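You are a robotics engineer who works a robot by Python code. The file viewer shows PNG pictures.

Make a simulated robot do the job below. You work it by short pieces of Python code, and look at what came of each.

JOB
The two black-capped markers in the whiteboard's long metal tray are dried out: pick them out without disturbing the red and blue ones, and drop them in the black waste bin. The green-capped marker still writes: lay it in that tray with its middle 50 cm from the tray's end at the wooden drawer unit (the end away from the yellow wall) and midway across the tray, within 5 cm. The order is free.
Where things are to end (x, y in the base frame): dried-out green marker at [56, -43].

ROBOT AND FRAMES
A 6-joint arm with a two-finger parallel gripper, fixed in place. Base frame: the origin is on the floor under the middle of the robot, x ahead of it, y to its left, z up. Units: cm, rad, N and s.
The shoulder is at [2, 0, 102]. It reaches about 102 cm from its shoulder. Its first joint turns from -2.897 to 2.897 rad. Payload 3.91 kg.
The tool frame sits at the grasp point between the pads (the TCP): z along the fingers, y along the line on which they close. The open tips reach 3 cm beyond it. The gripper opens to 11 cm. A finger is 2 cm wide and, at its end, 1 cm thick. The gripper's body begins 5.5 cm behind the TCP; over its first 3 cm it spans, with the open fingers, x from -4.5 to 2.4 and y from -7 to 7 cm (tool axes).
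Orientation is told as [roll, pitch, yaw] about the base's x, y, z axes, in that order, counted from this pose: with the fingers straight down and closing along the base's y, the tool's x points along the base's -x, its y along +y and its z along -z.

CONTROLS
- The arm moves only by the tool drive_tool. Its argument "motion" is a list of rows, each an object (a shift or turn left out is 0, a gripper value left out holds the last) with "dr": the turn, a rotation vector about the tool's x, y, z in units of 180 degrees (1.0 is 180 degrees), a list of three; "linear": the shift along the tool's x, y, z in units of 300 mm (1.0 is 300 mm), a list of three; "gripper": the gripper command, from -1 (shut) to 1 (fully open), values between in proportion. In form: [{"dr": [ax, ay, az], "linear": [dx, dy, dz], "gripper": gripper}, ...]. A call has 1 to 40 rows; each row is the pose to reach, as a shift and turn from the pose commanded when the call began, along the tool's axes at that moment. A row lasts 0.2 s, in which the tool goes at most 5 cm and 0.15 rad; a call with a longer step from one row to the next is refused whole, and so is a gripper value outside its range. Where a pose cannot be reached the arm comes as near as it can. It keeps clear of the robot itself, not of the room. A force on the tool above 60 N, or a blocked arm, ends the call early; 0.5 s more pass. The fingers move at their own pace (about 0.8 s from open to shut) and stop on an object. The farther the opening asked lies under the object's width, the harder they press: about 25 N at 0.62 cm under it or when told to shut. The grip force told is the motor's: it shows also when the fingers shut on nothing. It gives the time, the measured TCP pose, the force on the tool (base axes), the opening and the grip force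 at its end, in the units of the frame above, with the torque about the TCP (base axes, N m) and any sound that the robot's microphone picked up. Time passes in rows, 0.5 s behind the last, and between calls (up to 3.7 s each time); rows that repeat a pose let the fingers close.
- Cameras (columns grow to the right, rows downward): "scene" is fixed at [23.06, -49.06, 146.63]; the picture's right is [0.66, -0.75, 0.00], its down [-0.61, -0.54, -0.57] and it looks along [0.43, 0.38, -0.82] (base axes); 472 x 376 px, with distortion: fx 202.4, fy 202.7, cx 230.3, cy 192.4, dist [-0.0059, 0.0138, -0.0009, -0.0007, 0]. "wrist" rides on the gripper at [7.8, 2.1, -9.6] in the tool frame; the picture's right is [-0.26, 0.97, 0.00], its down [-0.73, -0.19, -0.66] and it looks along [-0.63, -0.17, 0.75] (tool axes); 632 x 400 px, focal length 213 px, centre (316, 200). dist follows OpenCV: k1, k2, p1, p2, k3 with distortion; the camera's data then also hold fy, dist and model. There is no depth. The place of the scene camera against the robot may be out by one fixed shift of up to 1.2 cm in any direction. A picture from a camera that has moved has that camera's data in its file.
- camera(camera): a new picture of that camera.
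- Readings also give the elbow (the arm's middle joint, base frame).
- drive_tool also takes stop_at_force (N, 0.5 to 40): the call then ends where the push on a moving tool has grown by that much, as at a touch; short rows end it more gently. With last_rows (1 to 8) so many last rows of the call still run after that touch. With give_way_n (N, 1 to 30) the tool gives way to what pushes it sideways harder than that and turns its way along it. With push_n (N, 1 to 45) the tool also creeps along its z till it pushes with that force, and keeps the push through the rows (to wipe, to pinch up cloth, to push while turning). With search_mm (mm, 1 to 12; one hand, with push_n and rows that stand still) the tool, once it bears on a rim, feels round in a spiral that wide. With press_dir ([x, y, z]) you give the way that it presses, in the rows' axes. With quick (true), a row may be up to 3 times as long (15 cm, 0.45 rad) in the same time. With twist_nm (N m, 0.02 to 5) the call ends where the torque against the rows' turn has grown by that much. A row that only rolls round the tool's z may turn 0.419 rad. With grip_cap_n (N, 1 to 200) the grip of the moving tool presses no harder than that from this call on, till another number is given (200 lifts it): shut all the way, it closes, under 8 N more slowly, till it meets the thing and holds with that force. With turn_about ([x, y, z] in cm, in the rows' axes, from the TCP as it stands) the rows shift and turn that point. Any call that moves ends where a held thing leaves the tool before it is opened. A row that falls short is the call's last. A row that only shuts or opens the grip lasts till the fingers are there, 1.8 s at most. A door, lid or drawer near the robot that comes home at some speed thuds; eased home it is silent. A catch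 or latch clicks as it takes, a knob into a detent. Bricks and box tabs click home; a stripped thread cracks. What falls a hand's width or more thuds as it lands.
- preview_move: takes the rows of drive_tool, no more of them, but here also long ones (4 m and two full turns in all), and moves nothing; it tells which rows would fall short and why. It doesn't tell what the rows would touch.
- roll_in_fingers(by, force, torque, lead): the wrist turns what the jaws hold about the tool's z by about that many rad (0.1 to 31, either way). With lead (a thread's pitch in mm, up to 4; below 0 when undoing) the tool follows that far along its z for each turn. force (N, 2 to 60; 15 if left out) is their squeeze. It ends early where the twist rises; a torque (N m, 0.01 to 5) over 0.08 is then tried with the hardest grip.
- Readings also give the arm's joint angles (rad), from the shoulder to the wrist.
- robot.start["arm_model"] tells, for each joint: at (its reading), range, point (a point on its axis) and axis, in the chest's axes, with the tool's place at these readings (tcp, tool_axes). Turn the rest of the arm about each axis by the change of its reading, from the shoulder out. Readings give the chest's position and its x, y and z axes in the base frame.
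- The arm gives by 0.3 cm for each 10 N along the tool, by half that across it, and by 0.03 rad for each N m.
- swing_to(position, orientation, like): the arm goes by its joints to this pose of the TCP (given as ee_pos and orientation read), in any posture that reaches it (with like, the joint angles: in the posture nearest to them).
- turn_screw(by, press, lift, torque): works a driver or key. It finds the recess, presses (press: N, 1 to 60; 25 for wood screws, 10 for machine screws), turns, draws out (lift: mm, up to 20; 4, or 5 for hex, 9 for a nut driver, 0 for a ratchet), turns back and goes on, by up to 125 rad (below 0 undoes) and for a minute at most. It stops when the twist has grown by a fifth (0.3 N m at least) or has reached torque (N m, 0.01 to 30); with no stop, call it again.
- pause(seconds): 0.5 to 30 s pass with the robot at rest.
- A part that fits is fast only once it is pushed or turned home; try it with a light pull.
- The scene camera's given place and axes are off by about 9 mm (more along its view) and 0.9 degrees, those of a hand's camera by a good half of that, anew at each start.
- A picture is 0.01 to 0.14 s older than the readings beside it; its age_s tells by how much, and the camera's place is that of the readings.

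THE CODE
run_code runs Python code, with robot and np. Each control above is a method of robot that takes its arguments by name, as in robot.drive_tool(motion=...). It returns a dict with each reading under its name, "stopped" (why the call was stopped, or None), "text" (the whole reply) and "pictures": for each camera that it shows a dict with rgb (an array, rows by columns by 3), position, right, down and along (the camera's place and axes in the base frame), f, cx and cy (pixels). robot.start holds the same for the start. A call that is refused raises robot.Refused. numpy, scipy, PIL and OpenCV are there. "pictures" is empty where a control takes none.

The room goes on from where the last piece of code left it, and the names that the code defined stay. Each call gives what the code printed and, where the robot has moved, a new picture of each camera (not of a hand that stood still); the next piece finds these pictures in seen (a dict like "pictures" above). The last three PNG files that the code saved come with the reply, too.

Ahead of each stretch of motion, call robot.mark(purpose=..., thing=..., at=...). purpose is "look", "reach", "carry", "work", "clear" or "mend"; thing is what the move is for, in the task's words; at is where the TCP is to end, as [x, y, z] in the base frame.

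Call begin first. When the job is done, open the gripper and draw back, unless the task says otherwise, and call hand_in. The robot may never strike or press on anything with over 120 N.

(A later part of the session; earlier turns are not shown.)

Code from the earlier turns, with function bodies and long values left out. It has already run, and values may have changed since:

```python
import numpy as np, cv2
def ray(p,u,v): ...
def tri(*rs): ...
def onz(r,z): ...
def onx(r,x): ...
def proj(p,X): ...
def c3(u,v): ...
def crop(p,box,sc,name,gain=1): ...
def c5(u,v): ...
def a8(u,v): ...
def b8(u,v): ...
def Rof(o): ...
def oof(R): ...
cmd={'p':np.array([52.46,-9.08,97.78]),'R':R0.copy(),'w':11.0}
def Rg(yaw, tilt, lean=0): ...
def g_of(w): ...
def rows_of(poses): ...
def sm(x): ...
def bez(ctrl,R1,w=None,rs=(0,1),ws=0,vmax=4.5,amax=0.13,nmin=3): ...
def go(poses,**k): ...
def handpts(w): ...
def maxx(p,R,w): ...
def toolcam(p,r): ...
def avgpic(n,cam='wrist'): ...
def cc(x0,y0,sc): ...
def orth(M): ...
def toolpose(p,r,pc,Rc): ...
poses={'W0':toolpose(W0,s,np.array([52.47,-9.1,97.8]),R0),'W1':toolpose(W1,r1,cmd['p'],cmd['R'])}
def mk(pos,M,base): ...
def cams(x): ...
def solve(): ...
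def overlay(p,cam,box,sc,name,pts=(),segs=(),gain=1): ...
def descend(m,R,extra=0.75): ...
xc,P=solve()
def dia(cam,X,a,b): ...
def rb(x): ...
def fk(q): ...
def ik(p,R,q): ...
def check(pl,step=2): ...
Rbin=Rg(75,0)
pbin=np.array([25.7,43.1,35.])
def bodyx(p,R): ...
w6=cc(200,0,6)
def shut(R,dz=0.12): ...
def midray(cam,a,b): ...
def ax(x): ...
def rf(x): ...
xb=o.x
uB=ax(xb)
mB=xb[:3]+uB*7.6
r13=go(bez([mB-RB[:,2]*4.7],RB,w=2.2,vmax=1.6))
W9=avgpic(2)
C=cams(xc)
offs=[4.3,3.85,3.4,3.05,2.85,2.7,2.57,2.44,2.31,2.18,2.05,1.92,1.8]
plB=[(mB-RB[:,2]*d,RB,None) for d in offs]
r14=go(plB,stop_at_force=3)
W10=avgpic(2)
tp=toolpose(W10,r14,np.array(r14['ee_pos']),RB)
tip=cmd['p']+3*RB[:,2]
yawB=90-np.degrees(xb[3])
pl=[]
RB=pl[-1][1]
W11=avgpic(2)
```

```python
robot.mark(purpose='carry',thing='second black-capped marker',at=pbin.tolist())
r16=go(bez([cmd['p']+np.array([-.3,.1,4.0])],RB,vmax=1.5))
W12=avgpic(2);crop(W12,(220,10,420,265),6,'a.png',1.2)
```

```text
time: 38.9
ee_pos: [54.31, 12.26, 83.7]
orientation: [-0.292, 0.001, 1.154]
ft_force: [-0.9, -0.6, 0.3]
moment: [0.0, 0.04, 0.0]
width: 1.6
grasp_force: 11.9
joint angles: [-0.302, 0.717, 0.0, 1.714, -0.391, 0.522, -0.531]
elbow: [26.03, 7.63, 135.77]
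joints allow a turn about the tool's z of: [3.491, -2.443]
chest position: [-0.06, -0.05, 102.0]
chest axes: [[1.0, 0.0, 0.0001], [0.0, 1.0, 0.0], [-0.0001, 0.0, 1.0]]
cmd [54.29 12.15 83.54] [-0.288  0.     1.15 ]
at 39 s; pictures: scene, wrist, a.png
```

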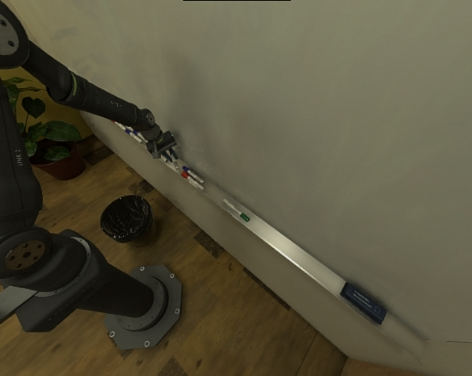

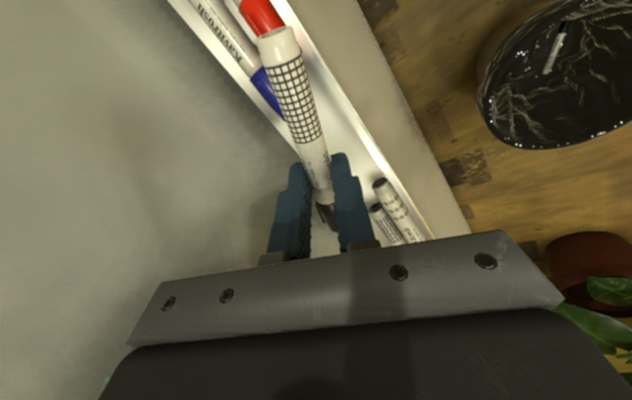

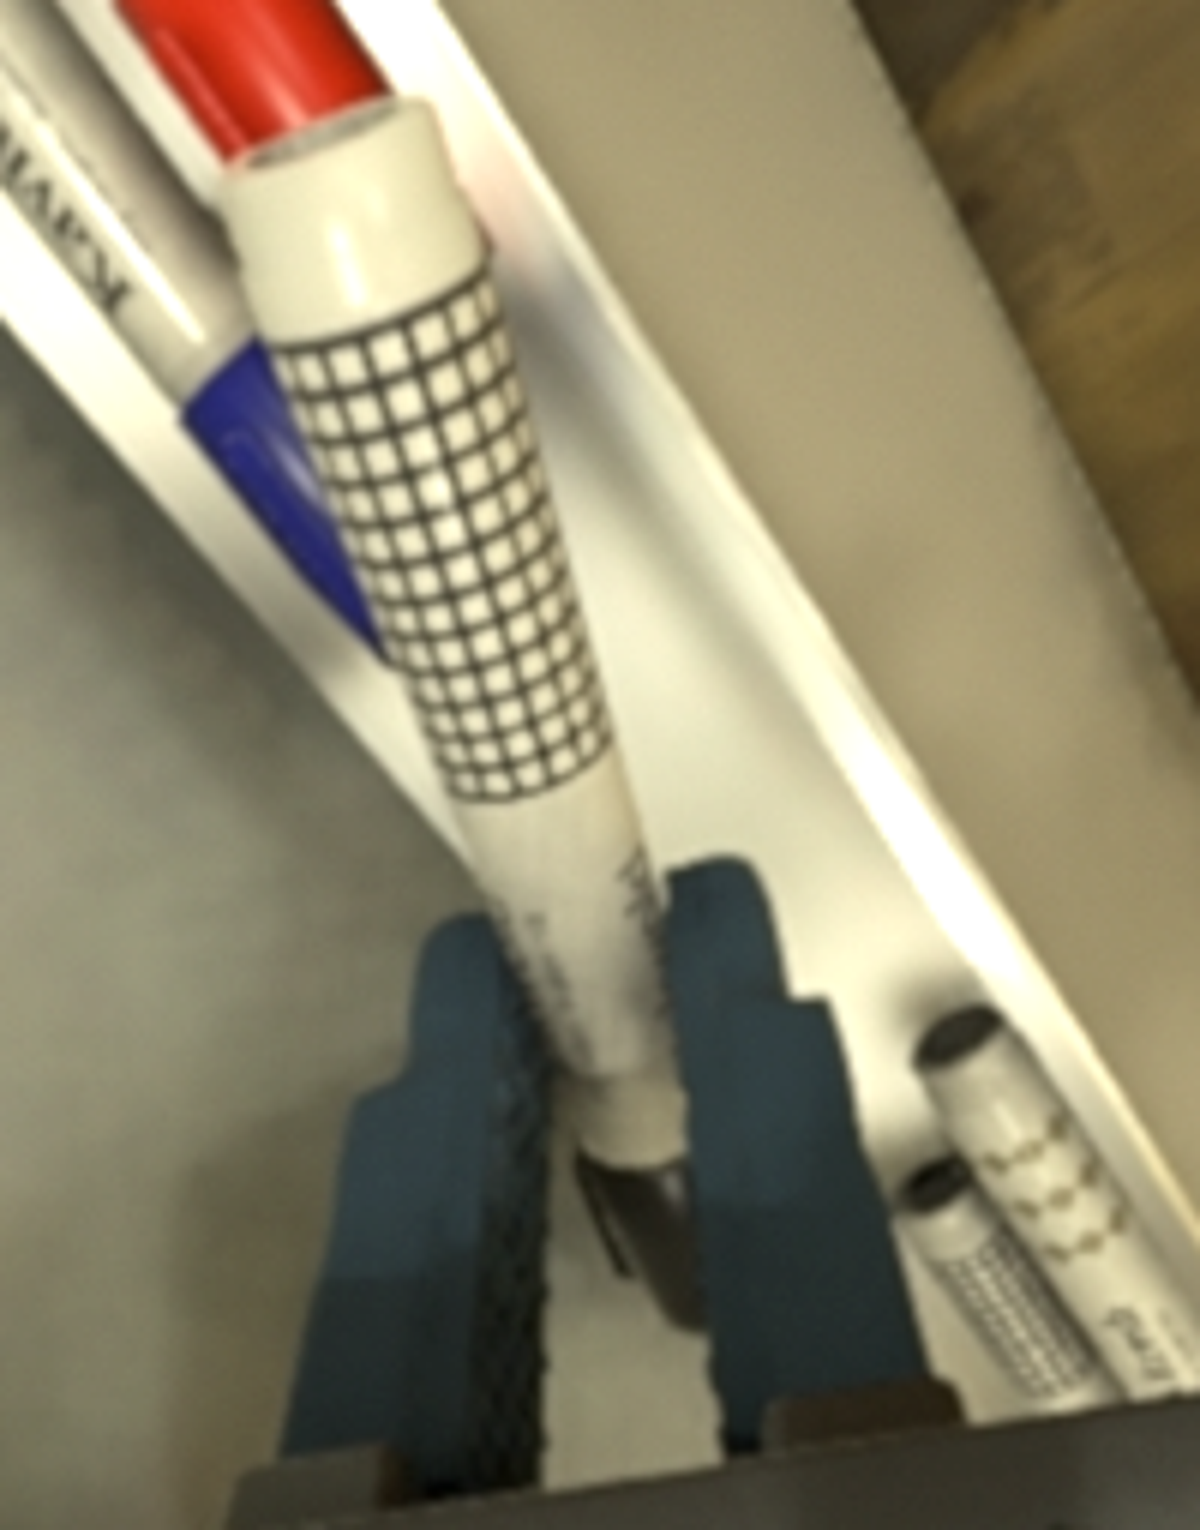

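```python
pl=bez([(49,13,88),(33,24,91),(26,43,62),pbin],Rbin,rs=(0.08,0.65),vmax=4.3)
check(pl,2);pv=robot.preview_move(motion=rows_of(pl))['text'];print(pv)
if 'every row is in reach' in pv:
    r17=go(pl)
    if not r17['stopped'] and r17['width']>1.4:
        robot.mark(purpose='clear',thing='second black-capped marker',at=pbin.tolist())
        r18=go([(cmd['p'],cmd['R'],3.2)])
```

```text
0 [53.4 12.4 84.2] [-0.31  0.7  -0.    1.74 -0.39  0.52 -0.52] elbow [ 25.   8. 136.] maxx 57.7 low maxx None
2 [47.6 15.5 85.9] [-0.41  0.6   0.    1.86 -0.41  0.53 -0.4 ] elbow [ 21.   9. 138.] maxx 52.0 low maxx None
4 [41.4 20.7 84. ] [-0.57  0.6  -0.    1.93 -0.4   0.52 -0.27] elbow [ 20.  11. 138.] maxx 46.0 low maxx None
6 [36.5 26.  79.5] [-0.72  0.7   0.    1.93 -0.34  0.46 -0.2 ] elbow [ 21.  16. 136.] maxx 41.5 low maxx 39.9
8 [32.9 30.7 73.6] [-0.82  0.85 -0.    1.88 -0.24  0.38 -0.21] elbow [ 22.  22. 132.] maxx 38.3 low maxx 38.3
10 [30.2 34.8 66.7] [-0.91  1.04 -0.    1.78 -0.1   0.32 -0.29] elbow [ 23.  27. 126.] maxx 35.9 low maxx 35.9
12 [28.2 38.2 59.2] [-0.97  1.23 -0.    1.64  0.    0.27 -0.34] elbow [ 24.  32. 119.] maxx 34.1 low maxx 34.1
14 [26.8 40.8 51.2] [-1.02  1.42 -0.    1.48  0.    0.24 -0.28] elbow [ 23.  35. 111.] maxx 32.8 low maxx 32.8
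16 [26.  42.5 43. ] [-1.06  1.62  0.    1.28  0.    0.24 -0.25] elbow [ 23.  37. 103.] maxx 31.9 low maxx 31.9
18 [25.7 43.1 36.1] [-1.07  1.78 -0.    1.09  0.    0.26 -0.24] elbow [22. 37. 96.] maxx 31.7 low maxx 31.7
19 [25.7 43.1 35. ] [-1.07  1.81  0.    1.06  0.    0.27 -0.24] elbow [22. 36. 95.] maxx 31.6 low maxx 31.6
every row is in reach
time: 43.3
ee_pos: [25.65, 42.97, 34.98]
orientation: [-0.001, 0.0, 1.31]
ft_force: [0.6, 0.0, -0.9]
moment: [0.01, 0.0, -0.01]
width: 1.6
grasp_force: 12.0
joint angles: [-1.068, 1.813, 0.0, 1.061, -0.003, 0.267, -0.237]
elbow: [22.0, 36.51, 94.93]
joints allow a turn about the tool's z of: [3.142, -2.793]
chest position: [-0.05, -0.05, 102.0]
chest axes: [[1.0, 0.0, 0.0], [0.0, 1.0, 0.0], [0.0, 0.0, 1.0]]
cmd [25.7 43.1 35. ] [0.    0.    1.309]
time: 44.1
ee_pos: [25.71, 43.08, 35.08]
orientation: [-0.001, 0.0, 1.31]
ft_force: [0.5, 0.6, 0.4]
mean force: [-0.25, -0.17, -0.43]
moment: [-0.04, -0.01, -0.02]
width: 3.22
grasp_force: 0.0
joint angles: [-1.068, 1.81, 0.0, 1.065, -0.003, 0.267, -0.239]
elbow: [22.0, 36.51, 94.93]
joints allow a turn about the tool's z of: [3.142, -2.793]
chest position: [-0.05, -0.05, 102.0]
chest axes: [[1.0, 0.0, 0.0], [0.0, 1.0, 0.0], [0.0, 0.0, 1.0]]
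heard: thud
cmd [25.7 43.1 35. ] [0.    0.    1.309]
at 44 s; pictures: scene, wrist
```

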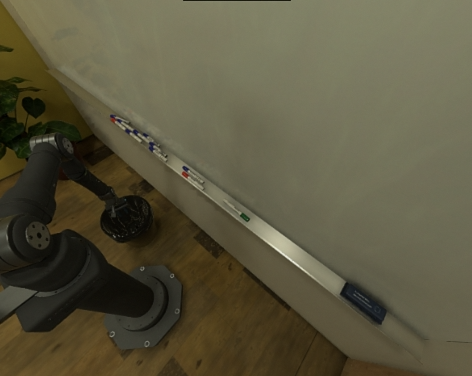

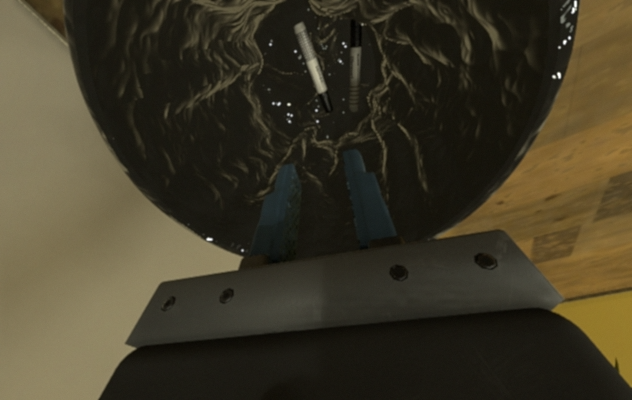

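```python
mG=np.array([55.38,-25.2,76.88]);RG=Rg(87,13.5);print(bodyx(mG-RG[:,2]*2.6,RG))
pl=bez([(26,43,68),(42,14,94),mG-RG[:,2]*17+np.array([-1,1,0]),mG-RG[:,2]*5.6],RG,w=2.25,ws=.5,rs=(0.4,0.93),vmax=4.5)
check(pl,2);pv=robot.preview_move(motion=rows_of(pl))['text'];print(pv)
low=[(p+handpts(3.2)@R.T) for p,R,w in pl];worst=max([H[H[:,2]<78.3][:,0].max() for H in low if (H[:,2]<78.3).any()]);print(worst)
if 'every row is in reach' in pv and worst<48:
    robot.mark(purpose='reach',thing='green-capped marker',at=(mG-RG[:,2]*2.6).round(1).tolist())
    r19=go(pl)
    W13=avgpic(2);poses['W13']=toolpose(W13,r19,cmd['p'],cmd['R']);C=cams(xc)
    overlay(W13,C['W13'],(200,0,440,265),6,'a.png',[P['Gcap'],P['Gbd'],mG,[55.77,-17.96,76.9]],[([59.25,-35,76.1],[59.25,-10,76.1])],gain=1.1)
```

```text
58.66668434101257
0 [25.7 43.1 36.1] [-1.07  1.78 -0.    1.09  0.    0.26 -0.24] elbow [22. 37. 96.] maxx 31.7 low maxx 31.7
2 [26.1 42.4 43.3] [-1.05  1.61  0.    1.29  0.    0.24 -0.26] elbow [ 23.  37. 103.] maxx 32.1 low maxx 32.1
4 [27.3 40.1 51.7] [-1.01  1.41 -0.    1.5   0.    0.24 -0.3 ] elbow [ 24.  35. 112.] maxx 33.3 low maxx 33.3
6 [29.1 36.5 59.6] [-0.93  1.21 -0.    1.67  0.    0.26 -0.38] elbow [ 25.  31. 120.] maxx 35.0 low maxx 35.0
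8 [31.3 31.8 66.6] [-0.82  1.03 -0.    1.82  0.    0.3  -0.48] elbow [ 25.  25. 126.] maxx 37.3 low maxx 37.3
10 [33.9 26.  72.8] [-0.69  0.86 -0.    1.92 -0.01  0.36 -0.62] elbow [ 25.  19. 132.] maxx 39.8 low maxx 39.8
12 [36.6 19.5 78.1] [-0.52  0.7   0.    2.   -0.05  0.41 -0.77] elbow [ 23.  12. 136.] maxx 42.3 low maxx 40.0
14 [39.4 12.3 82.3] [-0.33  0.58 -0.    2.04 -0.07  0.46 -0.98] elbow [ 21.   7. 139.] maxx 44.8 low maxx 42.5
16 [42.3  4.6 85.6] [-0.13  0.5  -0.    2.03 -0.06  0.5  -1.24] elbow [ 19.   2. 140.] maxx 47.3 low maxx None
18 [45.2 -3.4 87.8] [ 0.08  0.48  0.    1.97 -0.    0.53 -1.53] elbow [ 19.  -1. 141.] maxx 49.9 low maxx None
20 [ 48.1 -11.7  88.6] [ 0.27  0.52 -0.    1.87  0.08  0.55 -1.82] elbow [ 20.  -5. 140.] maxx 52.5 low maxx None
22 [ 51.1 -19.8  87.4] [ 0.42  0.63  0.    1.73  0.15  0.57 -2.05] elbow [ 22.  -9. 138.] maxx 55.2 low maxx None
24 [ 53.7 -24.9  83.4] [ 0.48  0.78 -0.    1.59  0.18  0.56 -2.15] elbow [ 26. -13. 134.] maxx 57.8 low maxx 51.8
25 [ 54.1 -25.1  82.3] [ 0.48  0.8   0.    1.58  0.19  0.55 -2.15] elbow [ 27. -13. 133.] maxx 58.2 low maxx 56.5
every row is in reach
40.87444182357178
time: 51.4
ee_pos: [54.18, -24.92, 82.21]
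orientation: [-0.234, -0.002, 1.524]
ft_force: [0.3, -0.9, 0.1]
moment: [0.0, -0.04, 0.0]
width: 2.4
grasp_force: 0.1
joint angles: [0.482, 0.805, 0.0, 1.576, 0.188, 0.557, -2.154]
elbow: [26.92, -12.96, 133.15]
joints allow a turn about the tool's z of: [5.061, -0.873]
chest position: [-0.05, -0.05, 102.0]
chest axes: [[1.0, 0.0, 0.0], [0.0, 1.0, 0.0], [0.0, 0.0, 1.0]]
cmd [ 54.07 -25.13  82.33] [-0.236  0.     1.518]
at 51 s; pictures: scene, wrist, a.png
```

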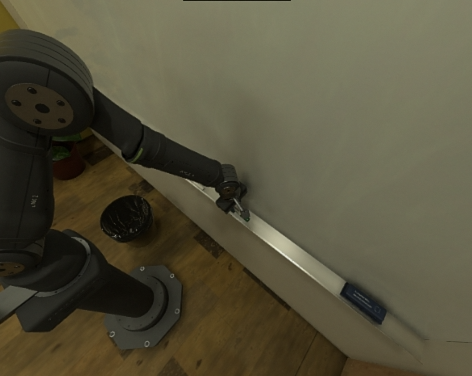

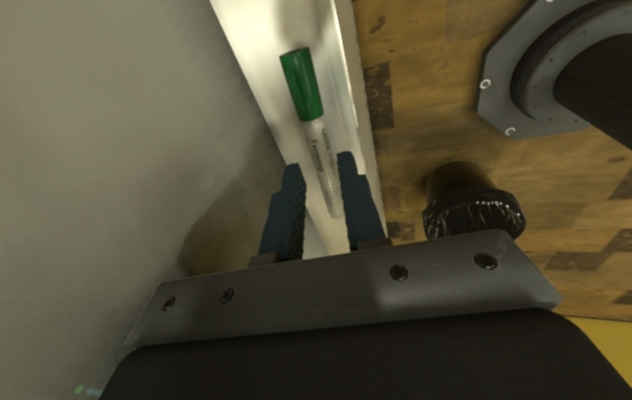

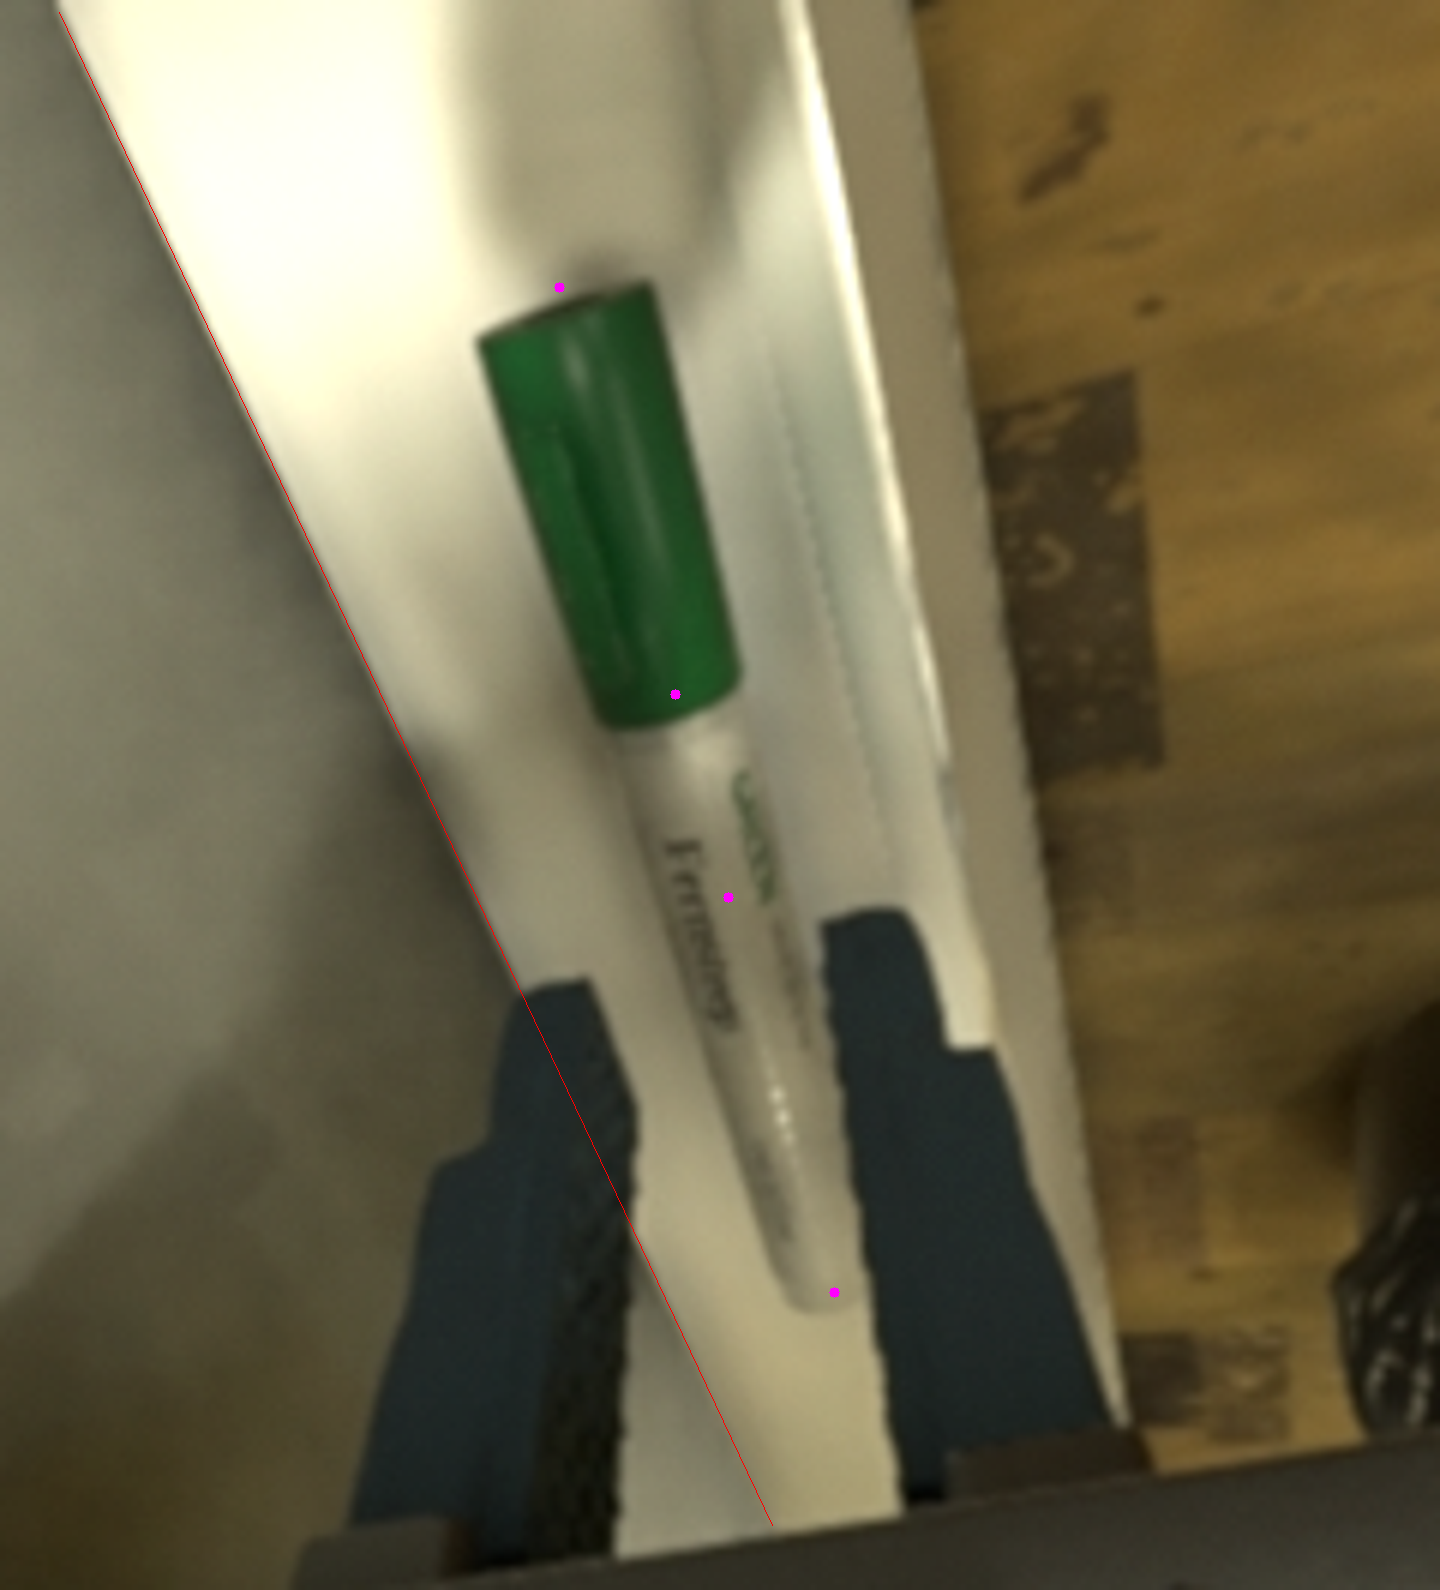

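```python
Q=np.array([onz(midray(C['W13'],w6(*a),w6(*b)),76.9) for a,b in [((477,342),(652,281)),((598,718),(744,678)),((668,940),(806,915)),((780,1285),(862,1272))]]);print(Q.round(2))
k=np.polyfit(Q[:,1],Q[:,0],1);mG=np.array([np.polyval(k,-25.1),-25.1,76.88]);RG=Rg(90-np.degrees(np.arctan(k[0])),13.5)
print(mG,90-np.degrees(np.arctan(k[0])),bodyx(mG-RG[:,2]*2.7,RG))
plG=descend(mG,RG,extra=1.0);plG[0]=(plG[0][0],plG[0][1],2.1)
r20=go(plG,stop_at_force=3)
W14=avgpic(2);crop(W14,(220,10,420,265),6,'a.png',1.2)
tp=toolpose(W14,r20,np.array(r20['ee_pos']),RG);print('marker in tool',tp[1].T@(mG-tp[0]),'tip',tp[0]+3*RG[:,2])
```

```text
[[ 55.08 -31.5   76.9 ]
 [ 55.27 -27.77  76.9 ]
 [ 55.38 -24.77  76.9 ]
 [ 55.91 -18.29  76.9 ]]
[ 55.44070652 -25.1         76.88      ] 86.39990627490448 58.727278808490205
time: 54.5
ee_pos: [54.76, -25.11, 79.39]
orientation: [-0.231, -0.001, 1.514]
ft_force: [0.2, -0.7, 1.5]
moment: [0.0, 0.01, -0.04]
width: 2.08
grasp_force: 0.1
joint angles: [0.476, 0.867, 0.0, 1.557, 0.197, 0.513, -2.152]
elbow: [28.84, -14.0, 131.42]
joints allow a turn about the tool's z of: [5.061, -0.873]
chest position: [-0.05, -0.05, 102.0]
chest axes: [[1.0, 0.0, 0.0], [0.0, 1.0, 0.0], [0.0, 0.0, 1.0]]
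stopped in row 13: the force on the tool changed by as much as was asked; the commanded pose now lies on the row's line, as far along as the tool got
cmd [ 54.76 -25.11  79.39] [-0.231 -0.001  1.514]
marker in tool [-0.05902389 -0.05781225  2.55918004] tip [ 55.48897464 -25.16528266  76.43925499]
at 55 s; pictures: scene, wrist, a.png
```

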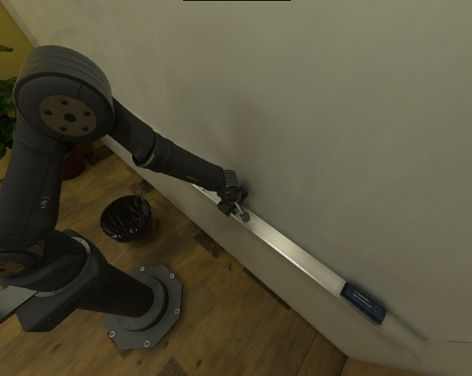

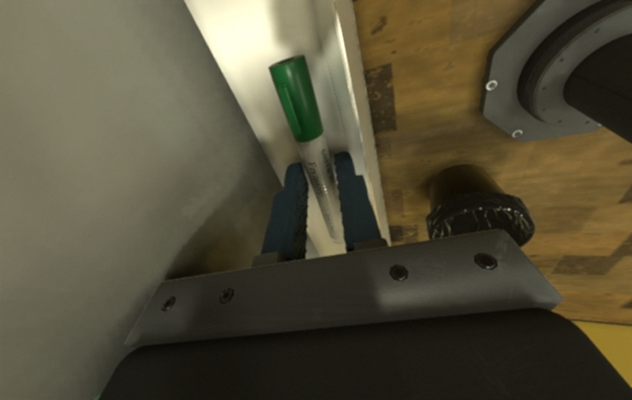

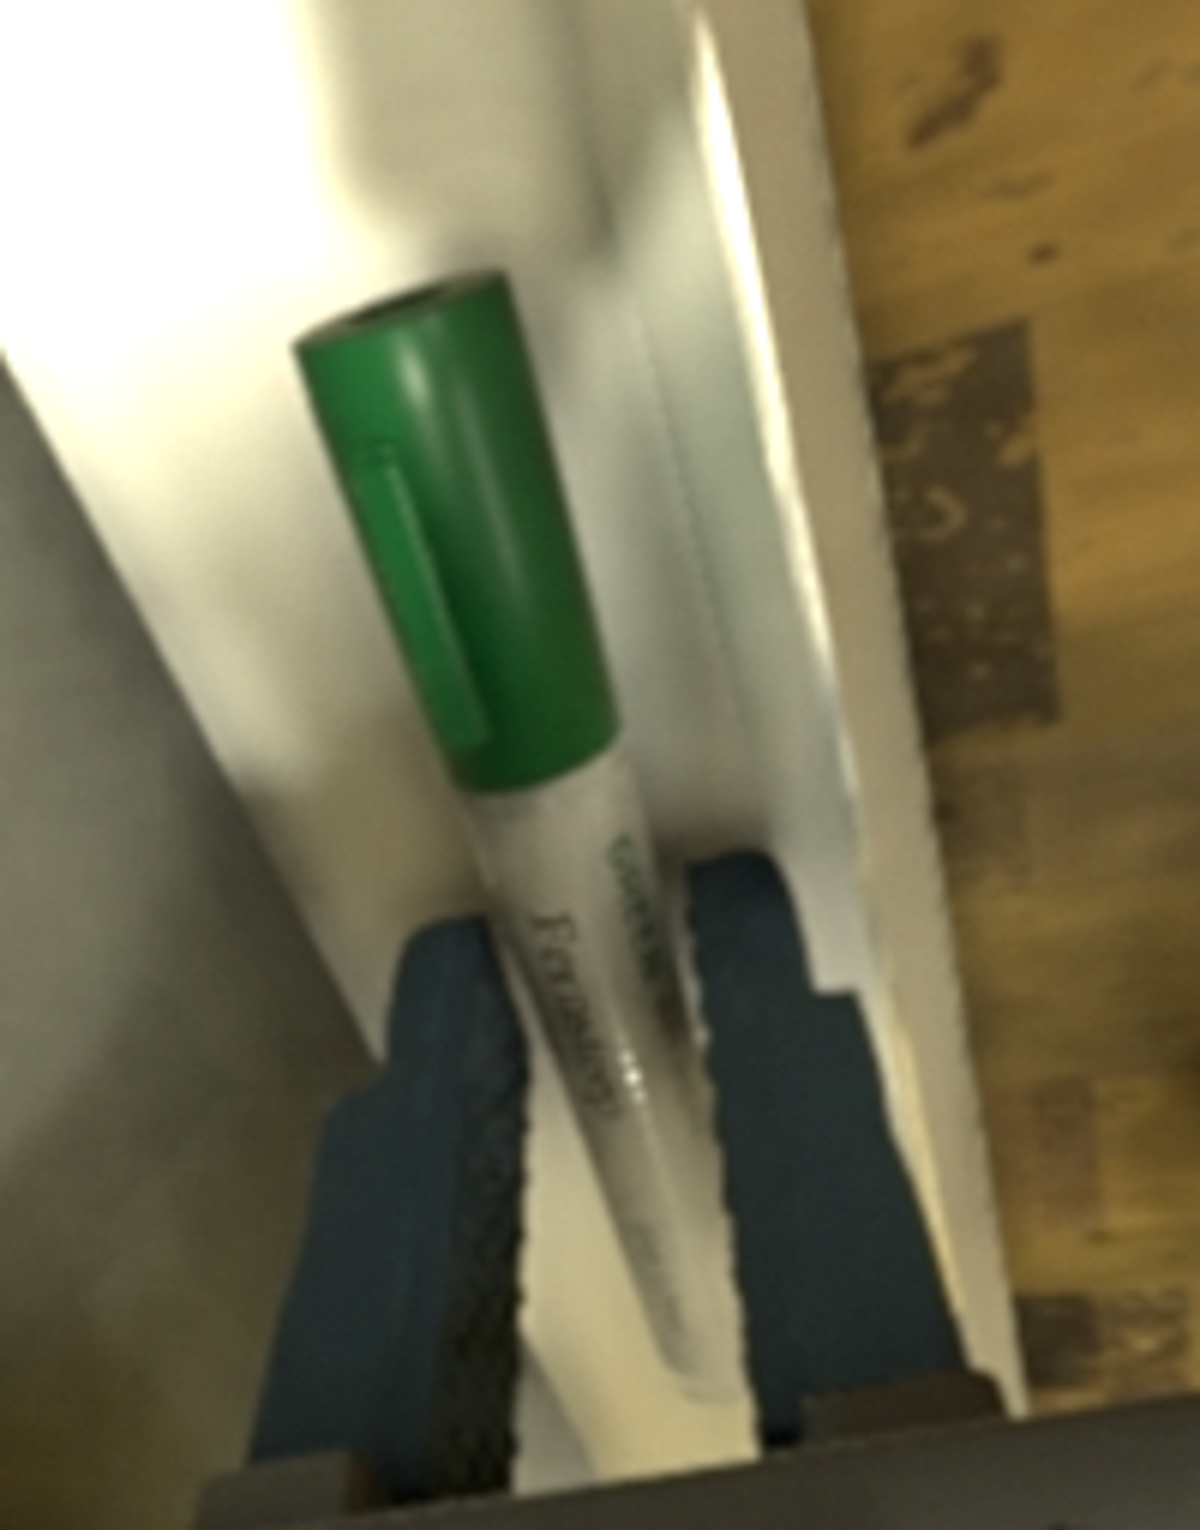

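```python
cmd['R']=RG.copy();cmd['p']=np.array([*plG[-1][0][:2],79.42])
r21=shut(RG,dz=0.07);pg=cmd['p'].copy()
pT=np.array([pg[0],-42.9,pg[2]]);RT=Rg(89,13.5)
if 1.35<r21['width']<1.9 and r21['grasp_force']>8:
    robot.mark(purpose='carry',thing='green-capped marker',at=pT.round(1).tolist())
    pl=bez([pg+[-.5,0,4],pT+[-.5,1,4],pT+[-.1,0,1.1]],RT,vmax=2.6)
    print([round(bodyx(p,R),2) for p,R,w in pl])
    r22=go(pl)
```

```text
time: 55.9
ee_pos: [54.75, -25.11, 79.38]
orientation: [-0.235, -0.003, 1.509]
ft_force: [0.1, -0.3, 3.0]
moment: [0.08, 0.0, 0.0]
width: 1.61
grasp_force: 11.9
joint angles: [0.476, 0.867, 0.0, 1.559, 0.199, 0.511, -2.149]
elbow: [28.84, -14.0, 131.42]
joints allow a turn about the tool's z of: [5.061, -0.873]
chest position: [-0.05, -0.05, 102.0]
chest axes: [[1.0, 0.0, 0.0], [0.0, 1.0, 0.0], [0.0, 0.0, 1.0]]
cmd [ 54.7  -25.05  79.35] [-0.236  0.     1.508]
[np.float64(58.53), np.float64(58.39), np.float64(58.27), np.float64(58.21), np.float64(58.17), np.float64(58.17), np.float64(58.19), np.float64(58.25), np.float64(58.34), np.float64(58.41)]
time: 58.4
ee_pos: [54.69, -42.91, 80.49]
orientation: [-0.237, -0.003, 1.552]
ft_force: [0.3, -0.3, -0.4]
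moment: [0.0, 0.0, -0.01]
width: 1.61
grasp_force: 12.2
joint angles: [0.728, 1.012, 0.0, 1.203, 0.227, 0.761, -2.431]
elbow: [27.47, -22.54, 126.97]
joints allow a turn about the tool's z of: [5.411, -0.524]
chest position: [-0.05, -0.06, 102.0]
chest axes: [[1.0, 0.0, 0.0], [0.0, 1.0, 0.0], [0.0, 0.0, 1.0]]
cmd [ 54.6  -42.9   80.45] [-0.236  0.     1.553]
at 58 s; pictures: scene, wrist
```

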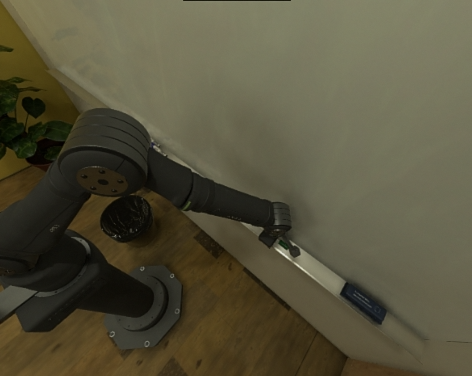

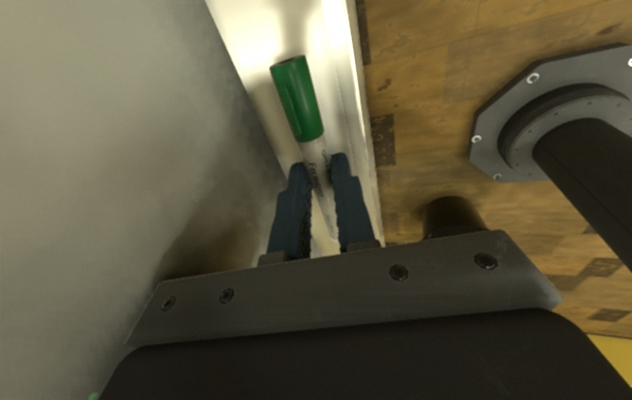

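```python
pl=[(pT+np.array([dx,0,dz]),RT,None) for dx,dz in((-.05,.75),(0,.45),(0,.28),(0,.17),(0,.1))]
r23=go(pl,stop_at_force=3)
if r23['ee_pos'][2]<79.8:
    pend=np.array([47.5,-42.9,93.])
    robot.mark(purpose='clear',thing='green-capped marker',at=pend.tolist())
    p=cmd['p'].copy()
    r24=go([(p+[0,0,.04],cmd['R'],2.4),(p+[0,0,.1],cmd['R'],2.4)])
    p=cmd['p'].copy()
    r25=go(bez([p-RT[:,2]*5,p-RT[:,2]*10,pend],RT,vmax=2.8))
```

```text
time: 59.6
ee_pos: [54.85, -42.82, 79.43]
orientation: [-0.237, -0.003, 1.552]
ft_force: [-0.6, 0.9, 0.3]
moment: [0.02, 0.01, -0.01]
width: 1.61
grasp_force: 11.9
joint angles: [0.728, 1.03, 0.0, 1.199, 0.229, 0.745, -2.435]
elbow: [27.55, -22.89, 126.52]
joints allow a turn about the tool's z of: [5.411, -0.524]
chest position: [-0.05, -0.05, 102.0]
chest axes: [[1.0, 0.0, 0.0], [0.0, 1.0, 0.0], [0.0, 0.0, 1.0]]
cmd [ 54.7  -42.9   79.45] [-0.236  0.     1.553]
time: 60.6
ee_pos: [54.9, -42.84, 79.45]
orientation: [-0.238, -0.004, 1.552]
ft_force: [3.0, 1.7, 0.2]
moment: [0.08, -0.04, -0.04]
width: 2.35
grasp_force: 0.1
joint angles: [0.728, 1.03, 0.0, 1.197, 0.232, 0.747, -2.436]
elbow: [27.55, -22.89, 126.52]
joints allow a turn about the tool's z of: [5.411, -0.524]
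chest position: [-0.05, -0.05, 102.0]
chest axes: [[1.0, 0.0, 0.0], [0.0, 1.0, 0.0], [0.0, 0.0, 1.0]]
cmd [ 54.7  -42.9   79.55] [-0.236  0.     1.553]
time: 62.6
ee_pos: [47.5, -42.78, 92.93]
orientation: [-0.237, -0.003, 1.552]
ft_force: [-1.0, 0.0, 0.6]
moment: [0.0, 0.0, -0.01]
width: 2.44
grasp_force: 0.1
joint angles: [0.81, 0.73, 0.0, 1.361, 0.218, 0.895, -2.484]
elbow: [19.75, -18.67, 135.33]
joints allow a turn about the tool's z of: [5.411, -0.524]
chest position: [-0.05, -0.05, 102.0]
chest axes: [[1.0, 0.0, 0.0], [0.0, 1.0, 0.0], [0.0, 0.0, 1.0]]
cmd [ 47.5 -42.9  93. ] [-0.236  0.     1.553]
at 63 s; pictures: scene, wrist
```

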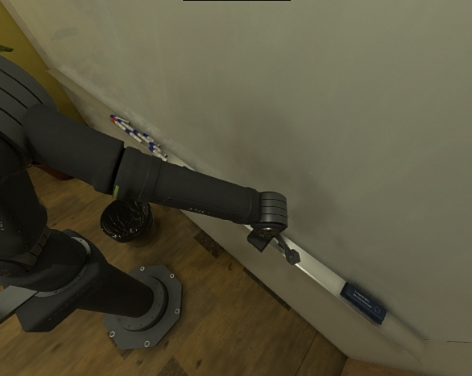

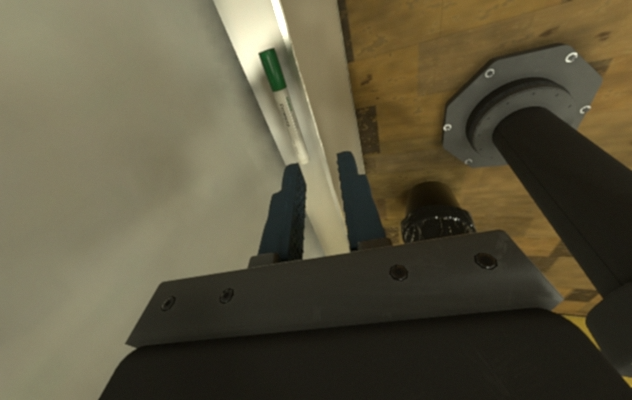

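```python
W15=avgpic(2);poses['W15']=toolpose(W15,r25,cmd['p'],cmd['R']);C=cams(xc)
a=onz(ray(C['W15'],266.5,51),76.9);b=onz(ray(C['W15'],303.5,161),76.9);print(a.round(1),b.round(1),'middle',((a+b)/2).round(1),'from tray end',round((a+b)[1]/2+91.9,1))
overlay(W15,C['W15'],(200,20,400,220),6,'a.png',[a,b,[56,-43,76.9]])
r26=go([(cmd['p'],cmd['R'],11)])
```

```text
[ 55.3 -49.1  76.9] [ 55.7 -35.8  76.9] middle [ 55.5 -42.4  76.9] from tray end 49.5
time: 63.8
ee_pos: [47.51, -42.79, 92.93]
orientation: [-0.237, -0.003, 1.552]
ft_force: [0.4, 0.4, -0.1]
mean force: [-0.11, -0.08, 0.15]
moment: [0.0, -0.03, -0.04]
width: 11.0
grasp_force: 0.0
joint angles: [0.81, 0.73, 0.0, 1.36, 0.218, 0.897, -2.484]
elbow: [19.9, -18.61, 135.3]
joints allow a turn about the tool's z of: [5.411, -0.524]
chest position: [-0.05, -0.05, 102.0]
chest axes: [[1.0, 0.0, 0.0], [0.0, 1.0, 0.0], [0.0, 0.0, 1.0]]
cmd [ 47.5 -42.9  93. ] [-0.236  0.     1.553]
at 64 s; pictures: scene, wrist, a.png
```

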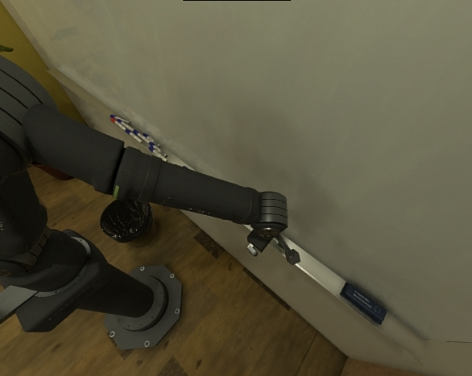

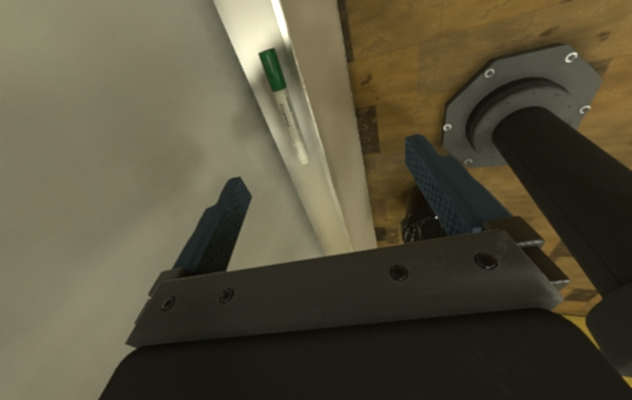

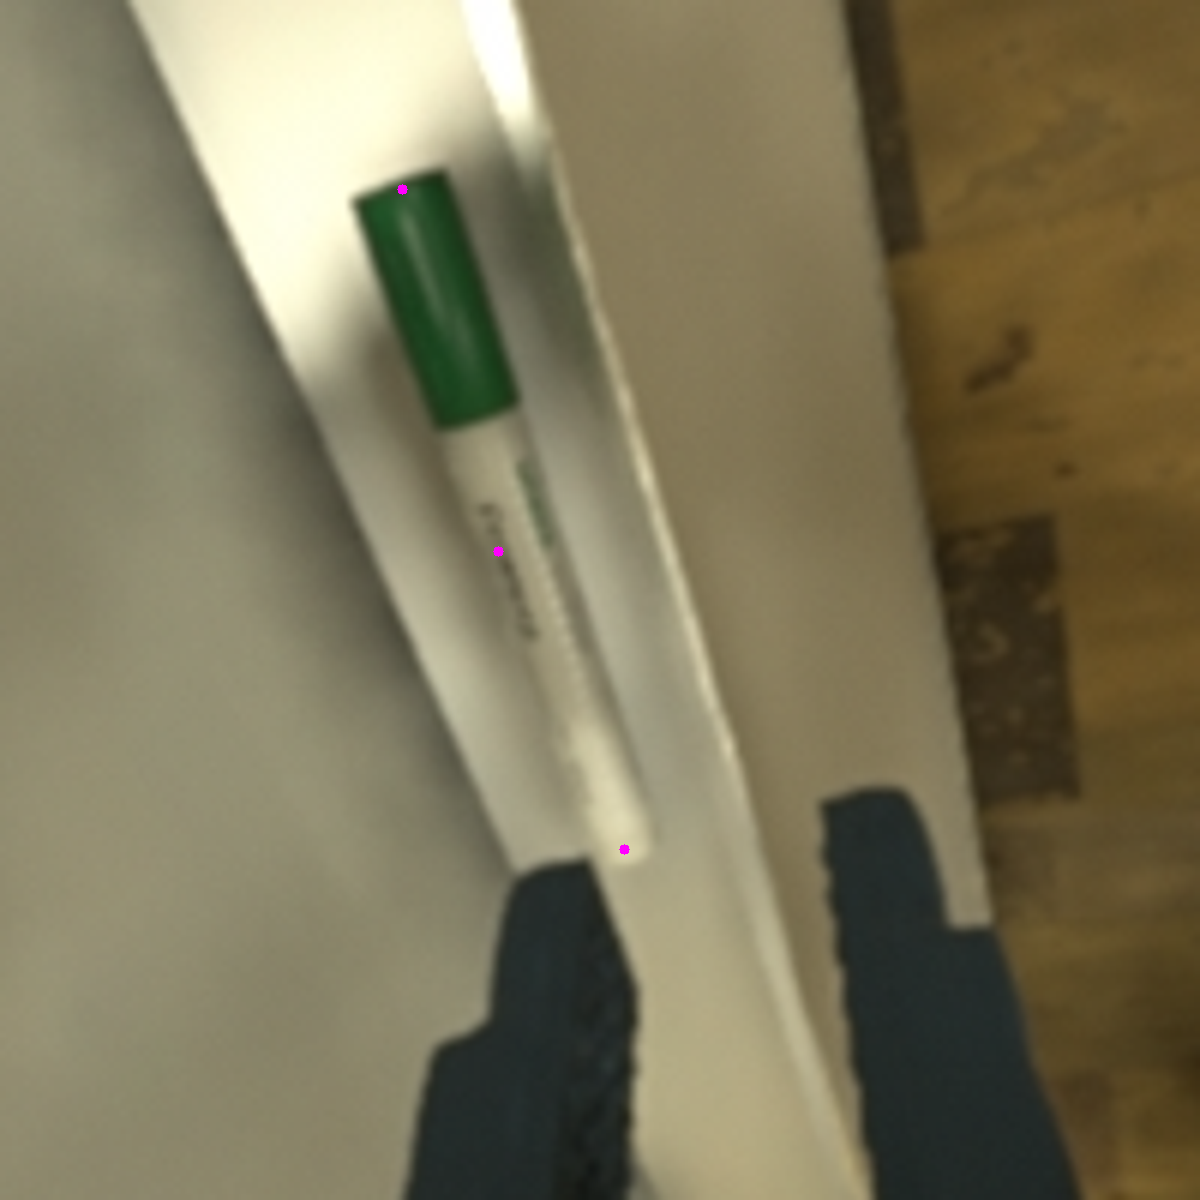

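Request:
hand_in()

```text
Handed in.
```

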